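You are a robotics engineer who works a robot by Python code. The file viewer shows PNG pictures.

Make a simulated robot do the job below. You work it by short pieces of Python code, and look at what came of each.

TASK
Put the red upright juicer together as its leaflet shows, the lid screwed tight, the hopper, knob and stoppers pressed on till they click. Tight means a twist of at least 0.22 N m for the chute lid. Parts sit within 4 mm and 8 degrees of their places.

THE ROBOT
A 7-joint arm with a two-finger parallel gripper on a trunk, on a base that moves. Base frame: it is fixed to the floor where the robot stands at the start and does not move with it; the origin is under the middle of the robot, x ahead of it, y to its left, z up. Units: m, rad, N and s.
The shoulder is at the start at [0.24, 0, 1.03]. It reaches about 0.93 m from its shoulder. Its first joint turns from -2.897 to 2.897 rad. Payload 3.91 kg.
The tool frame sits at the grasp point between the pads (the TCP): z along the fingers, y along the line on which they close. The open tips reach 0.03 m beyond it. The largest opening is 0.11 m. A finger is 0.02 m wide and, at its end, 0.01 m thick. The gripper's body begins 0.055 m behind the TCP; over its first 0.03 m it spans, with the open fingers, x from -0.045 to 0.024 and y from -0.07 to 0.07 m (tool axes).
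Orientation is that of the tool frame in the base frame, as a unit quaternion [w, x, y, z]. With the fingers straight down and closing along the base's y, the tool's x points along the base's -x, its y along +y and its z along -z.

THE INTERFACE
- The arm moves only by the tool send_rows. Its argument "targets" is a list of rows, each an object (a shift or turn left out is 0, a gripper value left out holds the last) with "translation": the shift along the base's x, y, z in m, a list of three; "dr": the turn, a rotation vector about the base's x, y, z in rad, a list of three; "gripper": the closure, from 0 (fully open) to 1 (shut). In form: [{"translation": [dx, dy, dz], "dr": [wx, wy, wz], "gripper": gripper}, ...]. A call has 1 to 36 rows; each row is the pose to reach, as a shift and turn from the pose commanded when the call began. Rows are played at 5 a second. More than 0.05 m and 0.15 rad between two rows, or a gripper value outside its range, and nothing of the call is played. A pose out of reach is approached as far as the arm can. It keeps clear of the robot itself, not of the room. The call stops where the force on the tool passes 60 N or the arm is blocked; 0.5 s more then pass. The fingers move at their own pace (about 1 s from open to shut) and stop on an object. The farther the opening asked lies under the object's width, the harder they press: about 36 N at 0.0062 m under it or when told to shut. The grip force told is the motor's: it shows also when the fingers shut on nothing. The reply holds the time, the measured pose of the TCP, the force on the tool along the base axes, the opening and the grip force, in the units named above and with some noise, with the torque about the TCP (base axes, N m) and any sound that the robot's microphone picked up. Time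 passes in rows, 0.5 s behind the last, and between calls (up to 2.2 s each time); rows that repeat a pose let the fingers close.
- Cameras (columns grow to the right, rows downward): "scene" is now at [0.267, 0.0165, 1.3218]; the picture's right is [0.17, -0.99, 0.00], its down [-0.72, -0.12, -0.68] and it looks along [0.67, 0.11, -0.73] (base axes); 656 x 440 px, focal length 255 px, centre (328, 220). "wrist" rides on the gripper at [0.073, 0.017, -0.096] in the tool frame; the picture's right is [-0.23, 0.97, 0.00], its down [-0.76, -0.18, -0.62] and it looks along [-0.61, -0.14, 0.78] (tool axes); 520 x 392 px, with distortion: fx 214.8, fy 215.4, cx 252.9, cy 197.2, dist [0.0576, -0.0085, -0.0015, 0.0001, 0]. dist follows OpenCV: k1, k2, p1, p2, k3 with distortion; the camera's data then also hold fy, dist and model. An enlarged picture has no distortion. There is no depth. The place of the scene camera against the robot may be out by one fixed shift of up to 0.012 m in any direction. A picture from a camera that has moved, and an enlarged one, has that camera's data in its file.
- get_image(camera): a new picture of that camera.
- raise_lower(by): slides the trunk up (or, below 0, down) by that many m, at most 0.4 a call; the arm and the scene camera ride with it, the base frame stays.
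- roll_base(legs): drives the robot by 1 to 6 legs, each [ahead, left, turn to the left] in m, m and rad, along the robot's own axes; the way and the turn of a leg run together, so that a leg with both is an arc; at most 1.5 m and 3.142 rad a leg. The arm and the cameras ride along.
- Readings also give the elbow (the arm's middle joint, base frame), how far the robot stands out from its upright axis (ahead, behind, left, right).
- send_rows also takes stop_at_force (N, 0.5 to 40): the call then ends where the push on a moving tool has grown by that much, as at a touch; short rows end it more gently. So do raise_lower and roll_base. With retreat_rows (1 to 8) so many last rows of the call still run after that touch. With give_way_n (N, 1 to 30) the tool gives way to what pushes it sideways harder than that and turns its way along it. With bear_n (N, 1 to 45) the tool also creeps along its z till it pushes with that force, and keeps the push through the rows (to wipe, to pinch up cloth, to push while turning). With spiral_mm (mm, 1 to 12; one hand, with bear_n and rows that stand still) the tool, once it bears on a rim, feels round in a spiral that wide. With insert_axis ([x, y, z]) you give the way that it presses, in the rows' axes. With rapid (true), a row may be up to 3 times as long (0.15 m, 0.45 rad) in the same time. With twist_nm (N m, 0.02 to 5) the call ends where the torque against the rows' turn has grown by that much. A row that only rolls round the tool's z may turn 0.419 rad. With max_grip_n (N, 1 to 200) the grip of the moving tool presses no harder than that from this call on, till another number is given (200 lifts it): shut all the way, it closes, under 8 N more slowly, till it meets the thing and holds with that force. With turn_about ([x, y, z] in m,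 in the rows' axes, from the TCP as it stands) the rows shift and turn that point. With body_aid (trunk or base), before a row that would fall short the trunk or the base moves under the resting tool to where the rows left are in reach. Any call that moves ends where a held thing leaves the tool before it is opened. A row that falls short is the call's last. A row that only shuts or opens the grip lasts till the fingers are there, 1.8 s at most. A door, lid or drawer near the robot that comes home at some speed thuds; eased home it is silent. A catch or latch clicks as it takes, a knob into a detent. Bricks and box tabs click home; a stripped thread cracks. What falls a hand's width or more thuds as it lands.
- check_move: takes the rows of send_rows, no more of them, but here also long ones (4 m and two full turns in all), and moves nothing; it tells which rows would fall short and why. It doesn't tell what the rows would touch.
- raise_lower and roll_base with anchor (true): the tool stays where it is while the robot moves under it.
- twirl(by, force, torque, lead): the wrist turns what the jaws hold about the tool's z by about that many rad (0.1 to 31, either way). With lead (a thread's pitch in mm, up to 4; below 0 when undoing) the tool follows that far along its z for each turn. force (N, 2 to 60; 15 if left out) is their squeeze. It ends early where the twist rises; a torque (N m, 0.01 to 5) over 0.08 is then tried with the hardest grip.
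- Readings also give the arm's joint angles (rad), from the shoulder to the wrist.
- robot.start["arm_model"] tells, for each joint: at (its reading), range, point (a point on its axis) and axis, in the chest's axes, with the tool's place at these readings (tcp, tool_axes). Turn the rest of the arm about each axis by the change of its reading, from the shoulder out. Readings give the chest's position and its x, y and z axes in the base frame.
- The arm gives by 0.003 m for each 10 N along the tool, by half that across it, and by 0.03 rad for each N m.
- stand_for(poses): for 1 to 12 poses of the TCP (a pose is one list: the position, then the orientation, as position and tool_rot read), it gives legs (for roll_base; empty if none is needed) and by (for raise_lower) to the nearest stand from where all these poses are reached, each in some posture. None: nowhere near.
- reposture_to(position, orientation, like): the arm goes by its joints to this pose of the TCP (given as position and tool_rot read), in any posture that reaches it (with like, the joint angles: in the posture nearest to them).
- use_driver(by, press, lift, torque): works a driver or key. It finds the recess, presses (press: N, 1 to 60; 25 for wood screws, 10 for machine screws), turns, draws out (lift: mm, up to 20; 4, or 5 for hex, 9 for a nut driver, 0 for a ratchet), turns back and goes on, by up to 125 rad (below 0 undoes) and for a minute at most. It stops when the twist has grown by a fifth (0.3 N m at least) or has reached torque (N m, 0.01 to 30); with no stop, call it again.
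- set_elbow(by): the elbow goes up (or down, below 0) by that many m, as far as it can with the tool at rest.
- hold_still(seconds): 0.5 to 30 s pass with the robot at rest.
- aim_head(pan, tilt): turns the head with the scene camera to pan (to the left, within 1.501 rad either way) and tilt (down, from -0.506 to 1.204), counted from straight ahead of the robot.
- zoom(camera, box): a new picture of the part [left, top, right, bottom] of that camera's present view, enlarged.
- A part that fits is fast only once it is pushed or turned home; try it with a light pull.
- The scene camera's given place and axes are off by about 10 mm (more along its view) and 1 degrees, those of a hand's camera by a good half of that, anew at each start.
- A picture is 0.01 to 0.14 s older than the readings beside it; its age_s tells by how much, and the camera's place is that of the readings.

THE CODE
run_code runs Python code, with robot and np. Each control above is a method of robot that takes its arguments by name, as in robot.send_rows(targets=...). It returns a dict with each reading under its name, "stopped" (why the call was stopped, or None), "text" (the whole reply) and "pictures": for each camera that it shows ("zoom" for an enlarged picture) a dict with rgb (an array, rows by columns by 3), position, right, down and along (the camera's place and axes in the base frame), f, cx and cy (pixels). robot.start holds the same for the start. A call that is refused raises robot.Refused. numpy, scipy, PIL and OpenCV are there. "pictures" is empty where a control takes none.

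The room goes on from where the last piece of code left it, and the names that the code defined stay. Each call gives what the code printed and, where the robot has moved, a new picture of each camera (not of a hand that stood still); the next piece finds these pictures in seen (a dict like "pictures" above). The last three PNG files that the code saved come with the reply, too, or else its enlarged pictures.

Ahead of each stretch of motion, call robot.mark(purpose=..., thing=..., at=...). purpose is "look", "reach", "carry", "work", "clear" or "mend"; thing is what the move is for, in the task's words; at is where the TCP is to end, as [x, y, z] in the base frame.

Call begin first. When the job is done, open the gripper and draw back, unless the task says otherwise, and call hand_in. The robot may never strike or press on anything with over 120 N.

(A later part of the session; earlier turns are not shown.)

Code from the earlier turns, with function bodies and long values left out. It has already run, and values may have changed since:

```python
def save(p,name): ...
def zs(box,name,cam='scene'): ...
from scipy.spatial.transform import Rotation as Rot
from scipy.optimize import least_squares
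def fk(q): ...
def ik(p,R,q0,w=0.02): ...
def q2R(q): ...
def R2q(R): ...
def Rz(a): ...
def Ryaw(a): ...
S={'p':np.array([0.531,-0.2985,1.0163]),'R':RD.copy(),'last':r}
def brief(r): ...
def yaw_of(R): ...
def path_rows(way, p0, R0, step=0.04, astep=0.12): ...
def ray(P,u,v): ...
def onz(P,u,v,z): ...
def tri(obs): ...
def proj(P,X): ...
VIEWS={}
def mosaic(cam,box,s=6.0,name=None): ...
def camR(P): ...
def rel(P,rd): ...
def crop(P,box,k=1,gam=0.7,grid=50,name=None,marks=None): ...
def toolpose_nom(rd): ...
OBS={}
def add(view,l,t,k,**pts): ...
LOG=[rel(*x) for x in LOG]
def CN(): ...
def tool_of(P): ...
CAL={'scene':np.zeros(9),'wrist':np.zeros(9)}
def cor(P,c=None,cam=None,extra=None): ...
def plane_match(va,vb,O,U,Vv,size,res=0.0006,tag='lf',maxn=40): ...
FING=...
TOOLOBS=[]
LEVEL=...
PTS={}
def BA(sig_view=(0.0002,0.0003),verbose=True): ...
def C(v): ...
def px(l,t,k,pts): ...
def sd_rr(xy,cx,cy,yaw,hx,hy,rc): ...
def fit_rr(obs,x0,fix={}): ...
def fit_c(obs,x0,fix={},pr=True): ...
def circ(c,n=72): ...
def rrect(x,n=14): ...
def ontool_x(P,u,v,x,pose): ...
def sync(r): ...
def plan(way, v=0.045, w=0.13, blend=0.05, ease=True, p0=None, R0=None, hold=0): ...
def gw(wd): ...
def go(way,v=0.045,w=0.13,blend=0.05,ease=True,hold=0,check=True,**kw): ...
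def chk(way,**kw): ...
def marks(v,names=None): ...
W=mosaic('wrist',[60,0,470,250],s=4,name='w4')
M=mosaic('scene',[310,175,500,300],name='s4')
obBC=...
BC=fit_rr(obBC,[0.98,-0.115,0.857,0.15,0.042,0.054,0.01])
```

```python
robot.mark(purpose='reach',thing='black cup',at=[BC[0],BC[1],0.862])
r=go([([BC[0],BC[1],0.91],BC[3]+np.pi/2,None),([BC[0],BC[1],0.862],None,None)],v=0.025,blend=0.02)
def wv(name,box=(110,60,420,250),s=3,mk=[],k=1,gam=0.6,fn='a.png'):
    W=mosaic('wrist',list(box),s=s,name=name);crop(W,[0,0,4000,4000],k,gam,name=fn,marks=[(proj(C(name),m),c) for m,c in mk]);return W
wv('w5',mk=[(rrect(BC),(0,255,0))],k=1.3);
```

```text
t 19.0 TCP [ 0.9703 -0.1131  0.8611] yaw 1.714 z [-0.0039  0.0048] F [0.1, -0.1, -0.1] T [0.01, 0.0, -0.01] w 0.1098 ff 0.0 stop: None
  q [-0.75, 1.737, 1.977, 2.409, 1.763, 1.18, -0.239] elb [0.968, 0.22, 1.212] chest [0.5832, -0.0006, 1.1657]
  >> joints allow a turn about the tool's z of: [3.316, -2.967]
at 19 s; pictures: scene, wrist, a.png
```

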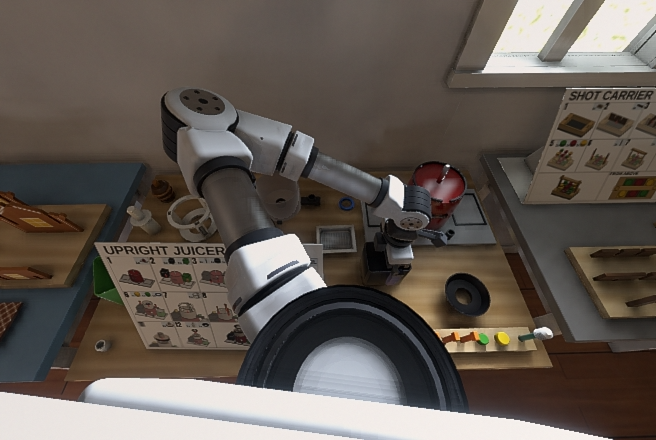

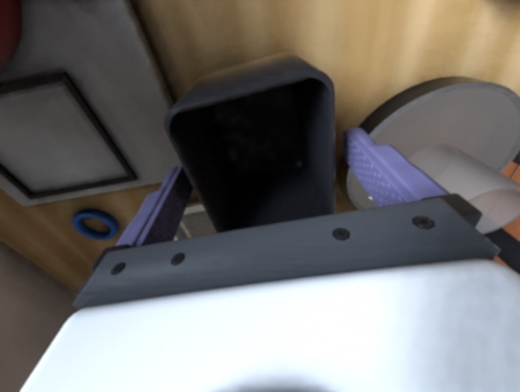

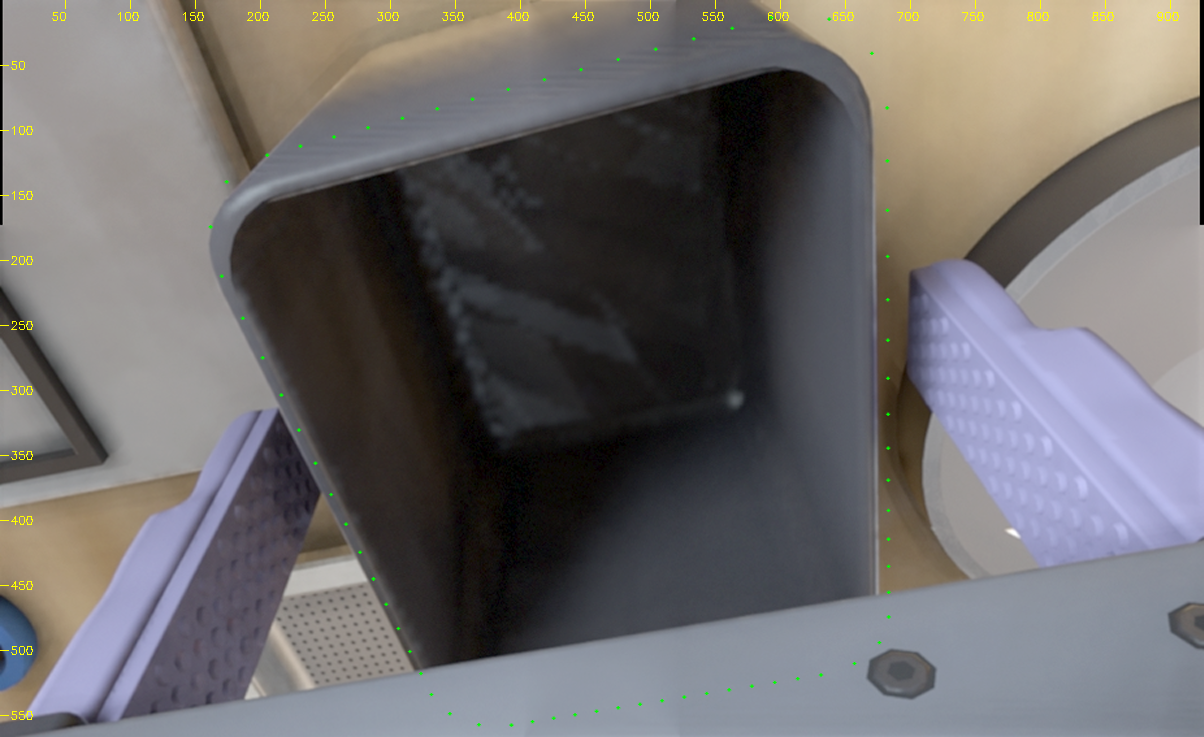

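```python
def grip(g,n=None,rows=1):
    kw={} if n is None else dict(max_grip_n=n)
    return sync(robot.send_rows(targets=[{'gripper':g}]*rows,**kw))
z=robot.zoom(camera='wrist',box=[110,60,280,190])['pictures']['zoom'];print(z['age_s'],z['position'],S['W']['age_s'],S['W']['position'])
r=grip(1.0,20)
W=wv('w6',box=(0,30,440,250),s=4,mk=[(rrect(BC),(0,255,0)),(np.array([PTS[n] for n in PTS if n[:2]!='lf']),(255,0,255))],k=1.1);
```

```text
0.016 [ 0.9639 -0.1879  0.958 ] 0.016 [ 0.9639 -0.1879  0.958 ]
t 20.8 TCP [ 0.9691 -0.1138  0.8603] yaw 1.716 z [0.0019 0.0032] F [0.3, -0.1, 0.3] T [0.0, 0.0, -0.01] w 0.0847 ff 17.7 stop: None
  q [-0.749, 1.737, 1.979, 2.412, 1.773, 1.18, -0.246] elb [0.9686, 0.2172, 1.2099] chest [0.5831, -0.0006, 1.1656]
  >> mean force: [0.07, -0.16, 0.01]
  >> joints allow a turn about the tool's z of: [3.316, -2.967]
at 21 s; pictures: scene, wrist, a.png
```

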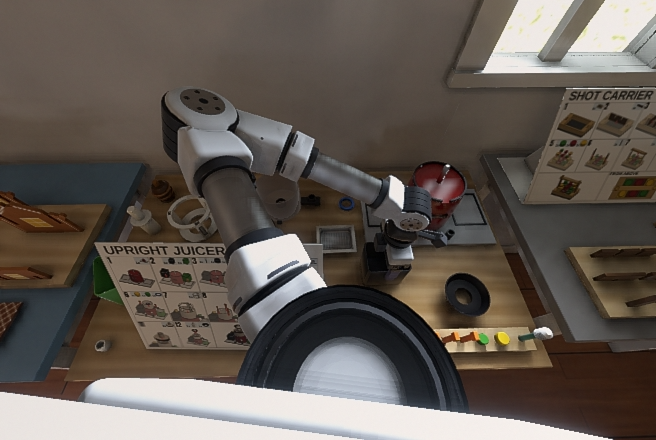

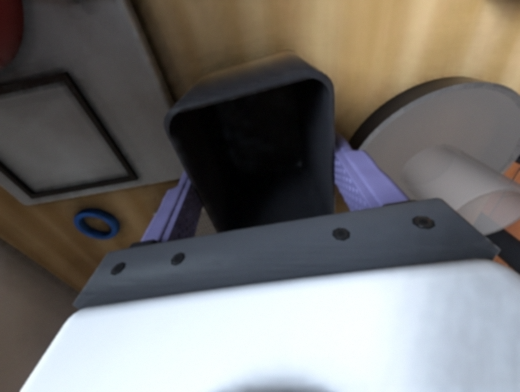

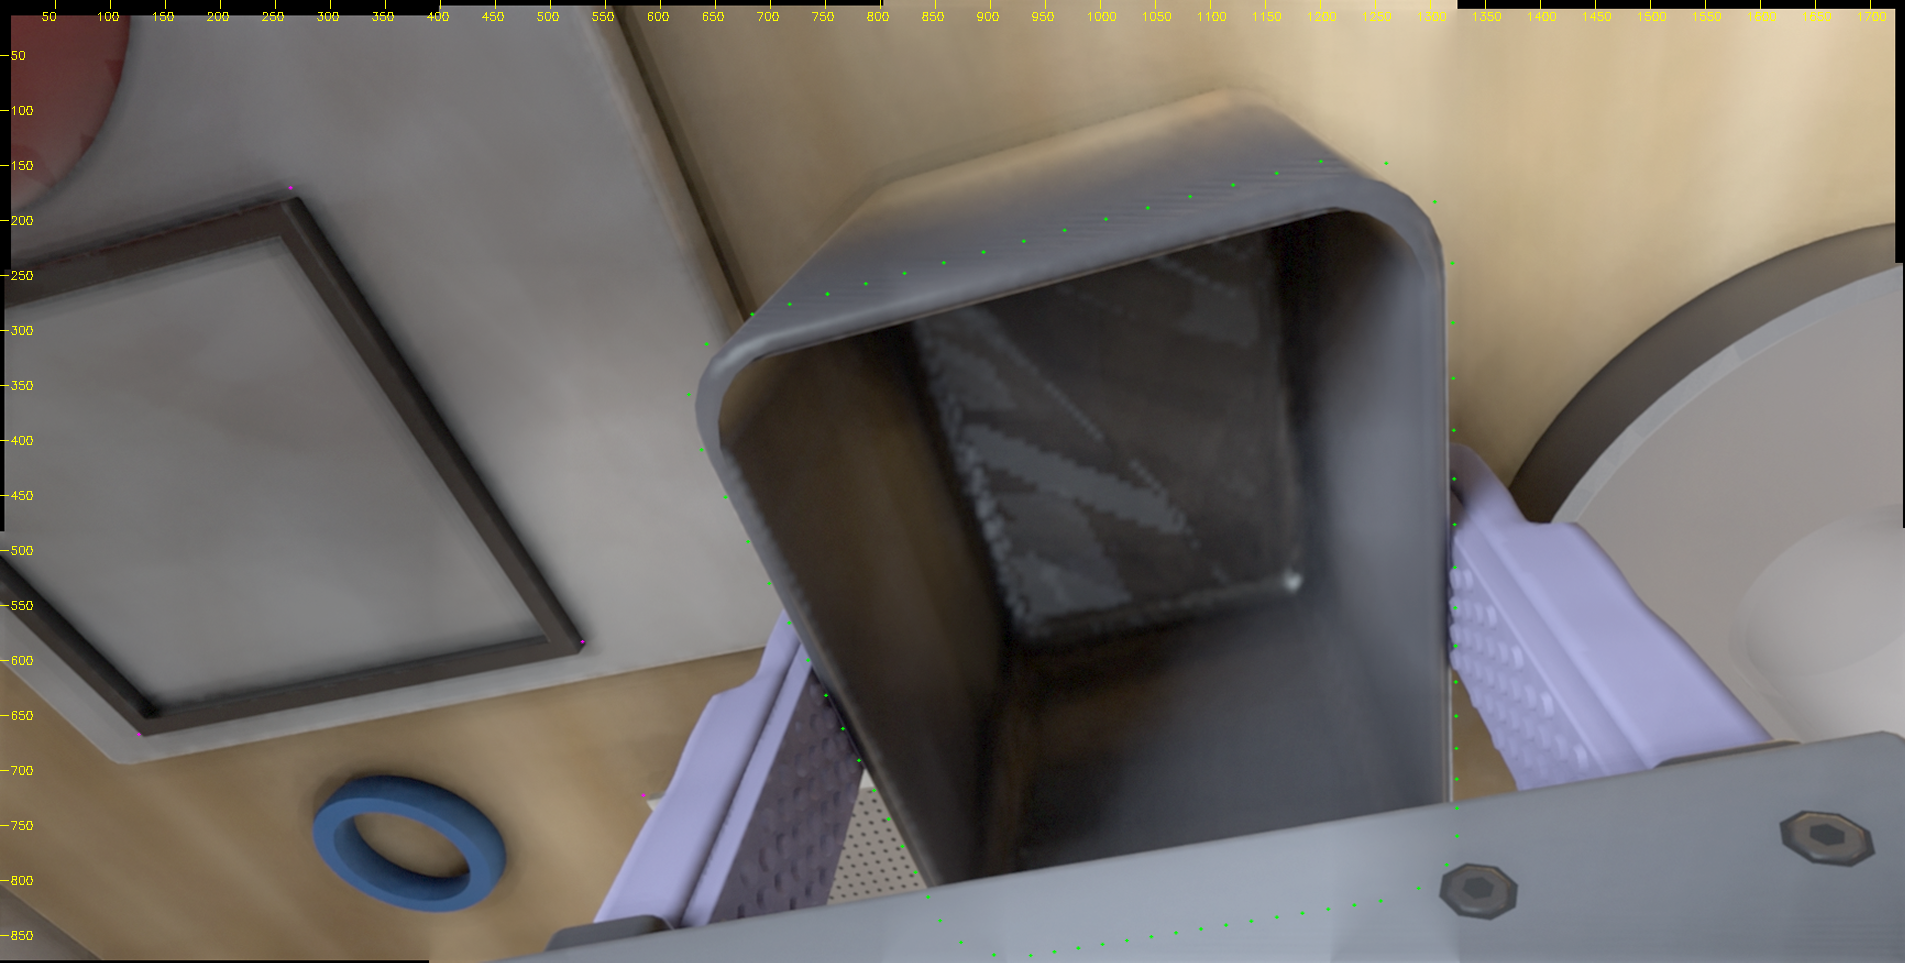

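```python
add('w6',0,30*0,1.1,LS_FRb=(299,197),LS_BLt=(141,737),LS_FLb=(584,648),sieveBR=(646,798))
print(np.array([np.r_[l[0],l[1]] for l in LOG])*1000)
print(VIEWS['w5']['position'],VIEWS['w6']['position'],Rot.from_matrix(camR(VIEWS['w5']).T@camR(VIEWS['w6'])).as_rotvec())
for v in ('s2','s3','s4'): print(v,VIEWS[v]['position'],VIEWS[v]['right'],VIEWS[v]['along'])
BA(verbose=False)
for v in ('w2','w3','w4','w6'):
    rd=VIEWS[v]['read'];p,R=tool_of(VIEWS[v]);pk,Rk,_=fk(np.array(rd['joint angles']));print(v,(p-rd['position'])*1000,(pk+rd['chest position']-p)*1000,Rot.from_matrix(Rk@R.T).as_rotvec()*1000,Rot.from_matrix(q2R(rd['tool_rot'])@R.T).as_rotvec()*1000)
```

```text
[[  72.7939   17.4     -96.8546 -478.4396 -604.6773 1723.147 ]
 [  72.3909   16.3157  -96.1327 -478.5235 -600.64   1723.5262]
 [  72.4207   17.0659  -97.7    -479.4906 -599.7017 1724.7466]
 [  72.8253   17.0254  -97.5493 -477.6152 -604.1461 1722.9654]
 [  72.7442   19.5398  -97.3438 -477.7564 -603.045  1721.5479]
 [  72.6015   16.4654  -98.0667 -478.1235 -604.3688 1724.1667]
 [  72.8493   17.0777  -97.7649 -478.7831 -600.1322 1725.5937]]
[ 0.9639 -0.1879  0.958 ] [ 0.9623 -0.1885  0.9574] [ 0.0013 -0.0034 -0.0046]
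s2 [0.6977 0.0073 1.4404] [ 0.0976 -0.9952  0.    ] [ 0.5371  0.0527 -0.8419]
s3 [0.6977 0.0073 1.4404] [ 0.0976 -0.9952  0.    ] [ 0.537   0.0527 -0.8419]
s4 [0.6977 0.0074 1.4404] [ 0.0977 -0.9952  0.    ] [ 0.537   0.0527 -0.8419]
scene [-0.0012 -0.0048 -0.0101 -0.01    0.0021 -0.0054 -0.0036  0.0029 -0.0067] 
  sd [0.0058 0.0035 0.003  0.0013 0.0012 0.0011 0.0026 0.0058 0.0032] 
wrist [-0.0062  0.0057 -0.0049  0.0133 -0.0017  0.0018] 
  sd [0.0002 0.0006 0.0008 0.001  0.0009 0.0008] 
fing [0.0095 0.0002 0.03  ] [0.0001 0.0028 0.001 ] cost 39.969806279490214
s1 rms 0.37 max 1.26 ('tabFR', array([ 0.05,  0.04, -0.03, -0.1 ,  0.13, -0.01]))
s2 rms 0.25 max 1.21 ('sieveBR', array([-0.01,  0.01, -0.02, -0.05, -0.06, -0.  ]))
s3 rms 0.34 max 0.49 ('rackBR', array([-0.02, -0.06,  0.05,  0.15, -0.04, -0.01]))
s4 rms 0.65 max 1.50 ('sieveBR', array([-0.02,  0.02, -0.  ,  0.  , -0.03,  0.02]))
w2 rms 0.48 max 0.98 ('RS_FLb', array([ 0.04,  0.1 ,  0.14, -0.16, -0.02, -0.03]))
w3 rms 0.39 max 0.78 ('LS_FRb', array([ 0.3 , -0.41, -0.22,  0.28,  0.26,  0.02]))
w4 rms 0.58 max 1.33 ('sieveBR', array([-0.12,  0.41,  0.12, -0.23, -0.12,  0.03]))
w6 rms 0.64 max 1.22 ('LS_FRb', array([-0.15, -0.42, -0.26,  0.21, -0.07,  0.01]))
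fing rms 0.74 max 1.63 [ 0.8  0.4  0.4  0.4  0.8  0.1 -1.6  0.6  0.4 -1.1  0.7 -0. ]
w2 [ 0.1646 -0.0414  0.2552] [1.6452 1.4976 0.3739] [ 0.2436 -0.9133  4.822 ] [-2.6062  0.5519  0.0088]
w3 [ 0.0719 -0.421   0.2677] [ 0.2941  1.4045 -0.0473] [-0.2133  2.0248  3.2392] [1.3207 1.167  0.0048]
w4 [-2.2159 -0.3961  0.032 ] [ 1.8423  3.7223 -0.0301] [2.0735 2.203  4.6376] [-0.2274  1.418  -1.677 ]
w6 [ 0.0936 -0.2982  0.3057] [1.0232 1.9738 1.3277] [ 0.0338 -2.4053  2.3061] [ 1.3485 -2.0274  0.9956]
at 21 s; pictures: none, as the robot has not moved
```

```python
import inspect,re
SIG={'scene':(0.0002,0.0003),'wrist':(0.0012,0.003)}
def BA(verbose=True,wsig=None):
    sg=dict(SIG);
    if wsig: sg['wrist']=wsig
    names=[n for n in OBS if len(OBS[n])>=2];views=sorted({v for n in names for v in OBS[n]}|{o[0] for o in TOOLOBS})
    X0=np.array([tri([(cor(VIEWS[v]),*uv) for v,uv in OBS[n].items()])[0] for n in names])
    ni={n:i for i,n in enumerate(names)}
    per={v:([ni[n] for n in names if v in OBS[n]],np.array([OBS[n][v] for n in names if v in OBS[n]])) for v in views}
    nv=len(views);pf,Rf=tool_of(VIEWS['f0']);TP=[tool_of(o[1]) for o in TOOLOBS]
    lite={v:{k:x for k,x in VIEWS[v].items() if k not in('rgb','read')} for v in views+['f0']}
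    def unpack(x): return x[:9],np.r_[x[9:15],0,0,0],x[15:18],x[18:18+6*nv].reshape(nv,6),x[18+6*nv:].reshape(-1,3)
    def fun(x,det=False):
        cs,cw,fg,ex,X=unpack(x);res=[];D={};Pc={}
        for j,v in enumerate(views):
            cam=lite[v]['cam'];P=cor(lite[v],cs if cam=='scene' else cw,extra=ex[j]);Pc[v]=P
            if len(per[v][0]):
                e=proj(P,X[per[v][0]])-per[v][1];res.append(e.ravel()/0.7);D[v]=e
            res.append(np.r_[ex[j,:3]/sg[cam][0],ex[j,3:]/sg[cam][1]])
        P=cor(lite['f0'],cw,extra=np.zeros(6));a,sl,zt_=fg;fe=[]
        for s,sy in (('L',-1),('R',1)):
            for t,sx in (('p',1),('m',-1)):
                uv=proj(P,np.array([[sx*a,sy*0.0549,zt_],[sx*(a+sl*0.05),sy*0.0549,zt_-0.05]])@Rf.T+pf)
                fe+=list(uv[0]-FING[s+t]);d=uv[1]-uv[0];d/=np.linalg.norm(d);w=np.array(FING[s+t+'e'])-uv[0];fe.append(d[0]*w[1]-d[1]*w[0])
        res.append(np.array(fe)/1.5);D['fing']=np.array(fe)
        te=[]
        for (v,Wp,sx,sy,wd,u,vv),(p,R) in zip(TOOLOBS,TP): te+=list(proj(Pc[v],p+R@[sx*a,sy*wd/2,zt_])[0]-[u,vv])
        res.append(np.array(te)/1.0);D['tool']=np.array(te)
        for g in LEVEL:
            z=np.array([X[ni[n],2] for n in g if n in ni])
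            if len(z)>1: res.append((z-z.mean())/0.0002)
        res.append(np.r_[cs[:3]/0.01,cs[3:6]/0.017,cs[6:9]/0.007,cw[:3]/0.006,cw[3:6]/0.01,(a-0.01)/0.002,sl/0.05,(zt_-0.03)/0.001])
        return D if det else np.concatenate(res)
    x0=np.r_[CAL['scene'],CAL['wrist'][:6],CAL['fing'],np.zeros(6*nv),X0.ravel()]
    s=least_squares(fun,x0,loss='soft_l1',f_scale=2.0,x_scale=0.001,max_nfev=25)
    cs,cw,fg,ex,X=unpack(s.x);CAL['scene'],CAL['wrist']=cs,cw;CAL['fing']=fg
    for j,v in enumerate(views): VIEWS[v]['adj']=ex[j]
    PTS.update(dict(zip(names,X)))
    sd=np.sqrt(np.diag(np.linalg.inv(s.jac.T@s.jac)))
    print('scene',cs,'\nwrist',cw[:6],'sd',sd[9:15],'\nfing',fg,'cost',s.cost)
    D=fun(s.x,True)
    for v in D:
        if len(D[v]): print(v,'rms %.2f max %.2f'%(np.sqrt(np.mean(D[v]**2)),np.abs(D[v]).max()),(names[per[v][0][int(np.argmax(np.abs(D[v]).max(1)))]],(VIEWS[v]['adj']*1000).round(2)) if v in per else D[v].round(1))
    if verbose:
        for n,i in ni.items():
            if not n.startswith('lf'): print(n,X[i],(sd[18+6*nv+3*i:21+6*nv+3*i]*1000).round(1))
del OBS['sieveBR']['w6']
BA()
```

```text
scene [-0.0011 -0.0013 -0.0099 -0.0087  0.0016 -0.0043 -0.0009  0.0025 -0.0052] 
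wrist [-0.0062  0.0052 -0.0046  0.0101 -0.0013  0.0015] sd [0.0002 0.0007 0.0008 0.0019 0.0016 0.001 ] 
fing [0.0095 0.001  0.0301] cost 25.385283801047088
s1 rms 0.34 max 1.22 ('yellow', array([ 0.04,  0.04, -0.01, -0.08,  0.15, -0.04]))
s2 rms 0.18 max 0.65 ('sieveBR', array([-0.02,  0.  , -0.03, -0.06, -0.09,  0.03]))
s3 rms 0.33 max 0.57 ('rackBR', array([-0.01, -0.04,  0.04,  0.11, -0.04, -0.01]))
s4 rms 0.46 max 1.00 ('sieveBR', array([-0.01,  0.  , -0.  ,  0.02, -0.02,  0.02]))
w2 rms 0.36 max 0.85 ('yellow', array([ 0.81, -0.77,  0.18,  0.91,  0.61, -0.14]))
w3 rms 0.28 max 0.60 ('yellow', array([ 0.41, -0.75, -0.46,  1.24,  0.79,  1.27]))
w4 rms 0.43 max 1.14 ('sieveBR', array([-0.54,  0.18, -0.41, -2.04, -0.01,  2.06]))
w6 rms 0.24 max 0.35 ('LS_FLb', array([-0.33, -0.54, -1.03,  2.61,  0.14, -3.78]))
fing rms 0.16 max 0.23 [ 0.  -0.2  0.2 -0.2 -0.   0.1 -0.2  0.2  0.1 -0.1  0.2 -0.1]
LS_BLt [ 1.2201 -0.0586  0.7762] [1.3 1.1 1.5]
LS_BRt [ 1.2321 -0.1552  0.7762] [1.3 1.  1.6]
LS_FLb [ 1.0997 -0.0737  0.773 ] [1.  1.  1.5]
RS_BRt [ 1.2649 -0.4223  0.7762] [1.4 1.  1.5]
RS_FLb [ 1.1328 -0.3409  0.7729] [1.1 0.9 1.5]
RS_FRb [ 1.1446 -0.4374  0.773 ] [1.1 0.9 1.5]
holder [ 1.0897 -0.3099  0.8022] [1.  0.8 1.4]
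shaft [ 1.1846 -0.249   0.9684] [1.8 1.1 1.8]
notchL [ 1.1154 -0.2471  0.9158] [1.3 1.  1.6]
notchR [ 1.1183 -0.2659  0.9158] [1.3 1.  1.6]
tabBR [ 1.3859 -0.4344  0.7587] [2.2 1.3 1.6]
rackBL [ 0.8157 -0.1877  0.7828] [0.8 0.9 1.4]
rackFL [ 0.7664 -0.1939  0.7829] [0.8 0.9 1.4]
rackFR [ 0.8013 -0.4704  0.7829] [0.8 0.9 1.4]
tabFR [ 0.7724 -0.5129  0.7587] [0.8 0.9 1.6]
brush [ 0.8222 -0.4398  0.8727] [0.7 0.8 1.3]
yellow [ 0.8157 -0.3908  0.7964] [0.8 0.8 1.4]
green [ 0.81   -0.3438  0.7971] [0.8 0.8 1.5]
LS_FRb [ 1.1117 -0.1702  0.773 ] [1.  0.9 1.5]
rackBR [ 0.8505 -0.4642  0.7829] [0.8 0.8 1.4]
peg [ 1.0777 -0.2109  0.7796] [1.  0.9 1.5]
sieveBR [ 1.0994 -0.0296  0.7788] [1.1 1.1 1.6]
at 21 s; pictures: none, as the robot has not moved
```

```python
def intool(v,uv,z):
    p,R=tool_of(VIEWS[v]);P=cor(VIEWS[v],extra=np.zeros(6));o,d=ray(P,*uv);o=R.T@(o-p);d=R.T@d;return o+d*(z-o[2])/d[2]
for uv in px(0,0,1.1,[(850,330),(1250,225),(1446,400),(1451,750),(760,520),(905,840)]): print(intool('w6',uv,0.0013))
JY=0.1226
LS=np.mean([PTS[n][:2] for n in('LS_BLt','LS_BRt','LS_FLb','LS_FRb')],axis=0);RS=(PTS['RS_BRt'][:2]+PTS['RS_FLb'][:2])/2;print(LS,RS)
robot.mark(purpose='carry',thing='black cup',at=[LS[0],LS[1],0.874])
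r=go([([0.972,-0.114,0.90],1.70,None),([1.085,-0.110,0.905],0.25,None),([LS[0],LS[1],0.889],JY,None)],v=0.03,blend=0.03)
M=mosaic('scene',[345,150,455,260],name='s5');crop(M,[0,0,900,900],2,0.6,name='b.png',marks=marks('s5'))
W=wv('w7',box=(100,20,440,250),s=4,mk=[(np.array([PTS[n] for n in PTS if n[:2]!='lf']),(255,0,255))],k=1.2);
```

```text
[ 0.0503 -0.0201  0.0013]
[0.0506 0.0221 0.0013]
[0.0284 0.0409 0.0013]
[-0.0228  0.0413  0.0013]
[ 0.0324 -0.0388  0.0013]
[-0.0219 -0.0402  0.0013]
[ 1.1659 -0.1144] [ 1.1989 -0.3816]
t 24.4 TCP [ 1.1677 -0.1139  0.8906] yaw 0.131 z [-0.0001  0.004 ] F [-0.4, -0.3, -0.3] T [0.03, -0.03, 0.01] w 0.0847 ff 17.1 stop: None
  q [-0.63, 1.719, 1.871, 1.803, 1.492, 1.251, 1.871] elb [0.9913, 0.1802, 1.2064] chest [0.5832, -0.0007, 1.1656]
  >> joints allow a turn about the tool's z of: [1.047, -5.061]
at 24 s; pictures: scene, wrist, b.png, a.png
```

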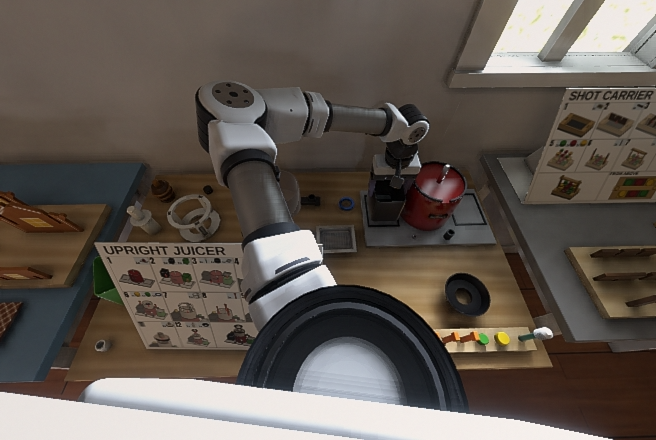

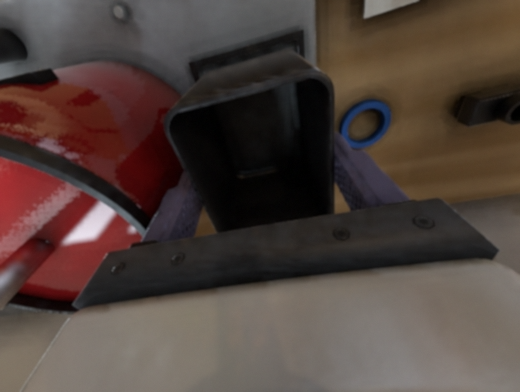

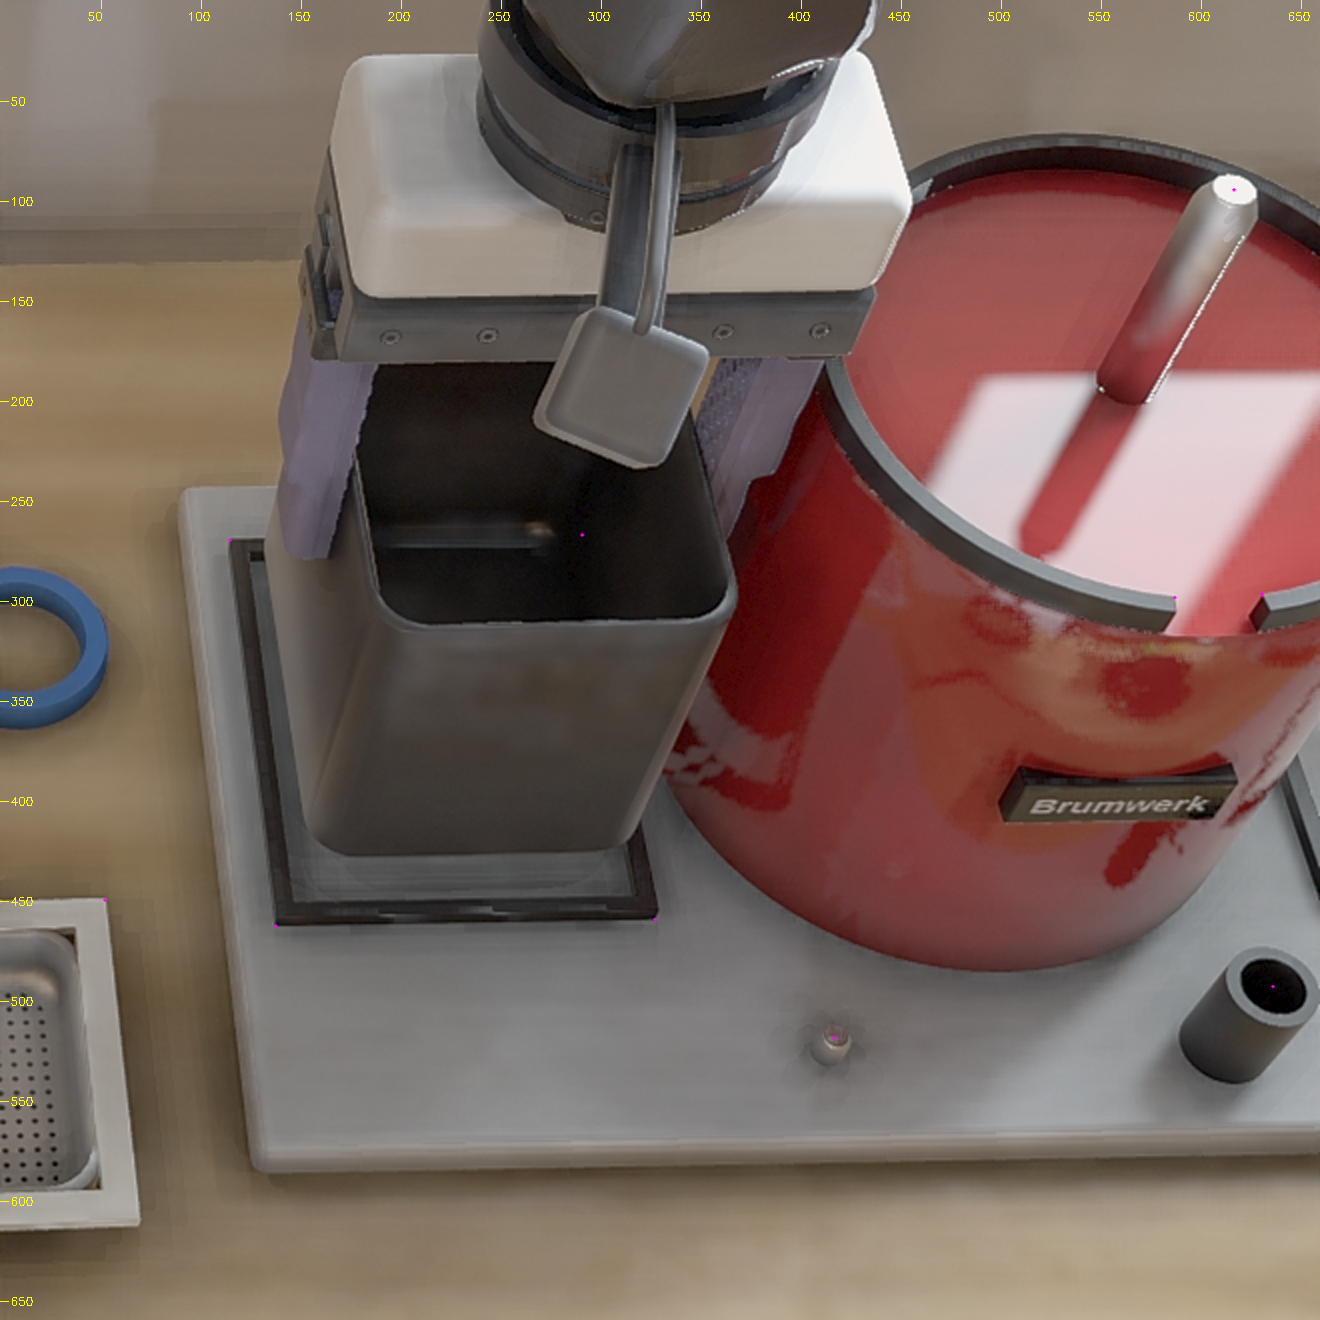

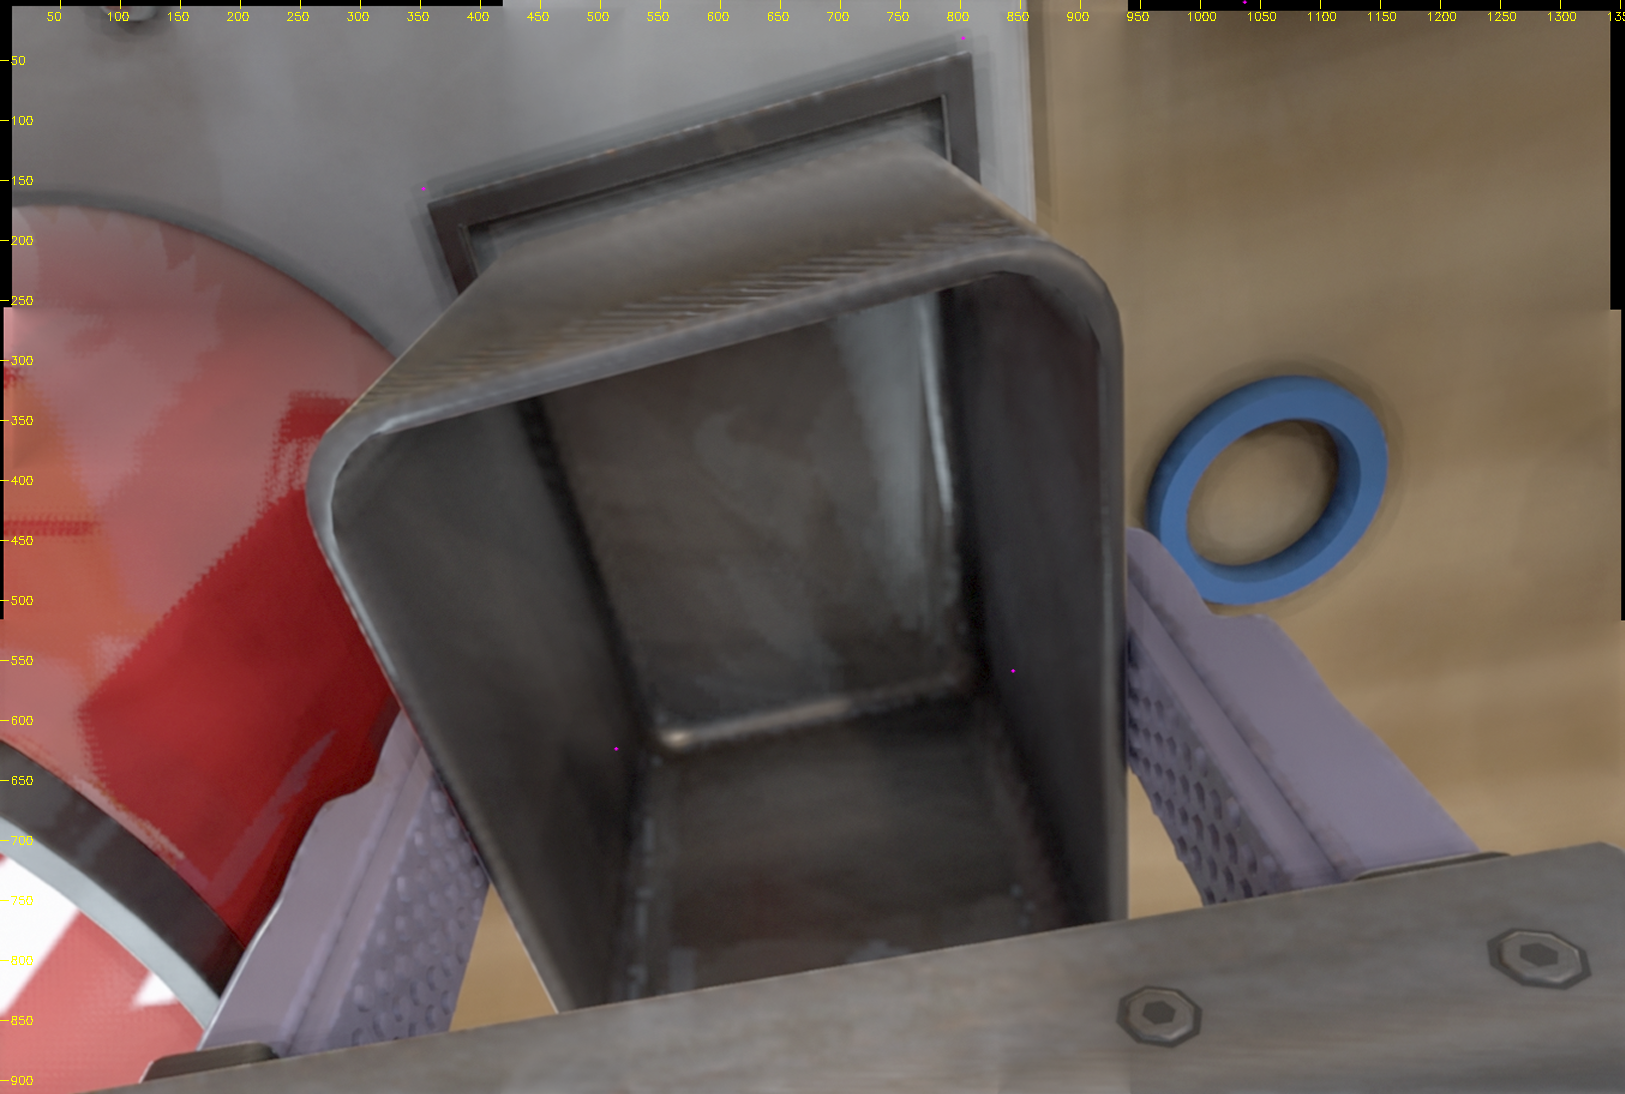

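```python
for b in ([100,20,230,118],[300,20,430,118],[200,100,286.67,165.33]):
    z=robot.zoom(camera='wrist',box=b)['pictures']['zoom'];print({k:(v if k!='rgb' else v.shape) for k,v in z.items()})
print(S['W'])
W=mosaic('wrist',[20,0,450,300],s=6,name='w7');print(W['rgb'].shape)
crop(W,[450,0,2300,700],1,0.7,name='a.png',marks=marks('w7'));crop(W,[0,1000,2600,1800],0.75,0.7,name='b.png',marks=marks('w7'));crop(VIEWS['s5'],[130,120,460,320],5,0.7,name='c.png');
```

```text
{'position': array([ 1.0933, -0.1064,  0.9879]), 'right': array([0.0983, 0.9952, 0.004 ]), 'down': array([ 0.7785, -0.0794,  0.6227]), 'along': array([ 0.62  , -0.0582, -0.7825]), 'f': 886.6, 'cx': 611.4, 'cy': 705.0, 'age_s': 0.017, 'rgb': (392, 520, 3)}
{'position': array([ 1.0933, -0.1064,  0.9879]), 'right': array([0.0983, 0.9952, 0.004 ]), 'down': array([ 0.7785, -0.0794,  0.6227]), 'along': array([ 0.62  , -0.0582, -0.7825]), 'f': 891.2, 'cx': -187.7, 'cy': 705.8, 'age_s': 0.017, 'rgb': (392, 520, 3)}
{'position': array([ 1.0933, -0.1064,  0.9879]), 'right': array([0.0983, 0.9952, 0.004 ]), 'down': array([ 0.7785, -0.0794,  0.6227]), 'along': array([ 0.62  , -0.0582, -0.7825]), 'f': 1293.5, 'cx': 317.0, 'cy': 579.0, 'age_s': 0.017, 'rgb': (392, 520, 3)}
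{'position': array([ 1.0933, -0.1064,  0.9879]), 'right': array([0.0983, 0.9952, 0.004 ]), 'down': array([ 0.7785, -0.0794,  0.6227]), 'along': array([ 0.62  , -0.0582, -0.7825]), 'f': 214.8, 'cx': 252.9, 'cy': 197.2, 'fy': 215.4, 'dist': array([ 0.0576, -0.0085, -0.0015,  0.0001,  0.    ]), 'model': 'radial', 'age_s': 0.017}
(1783, 2538, 3)
at 24 s; pictures: a.png, b.png, c.png
```

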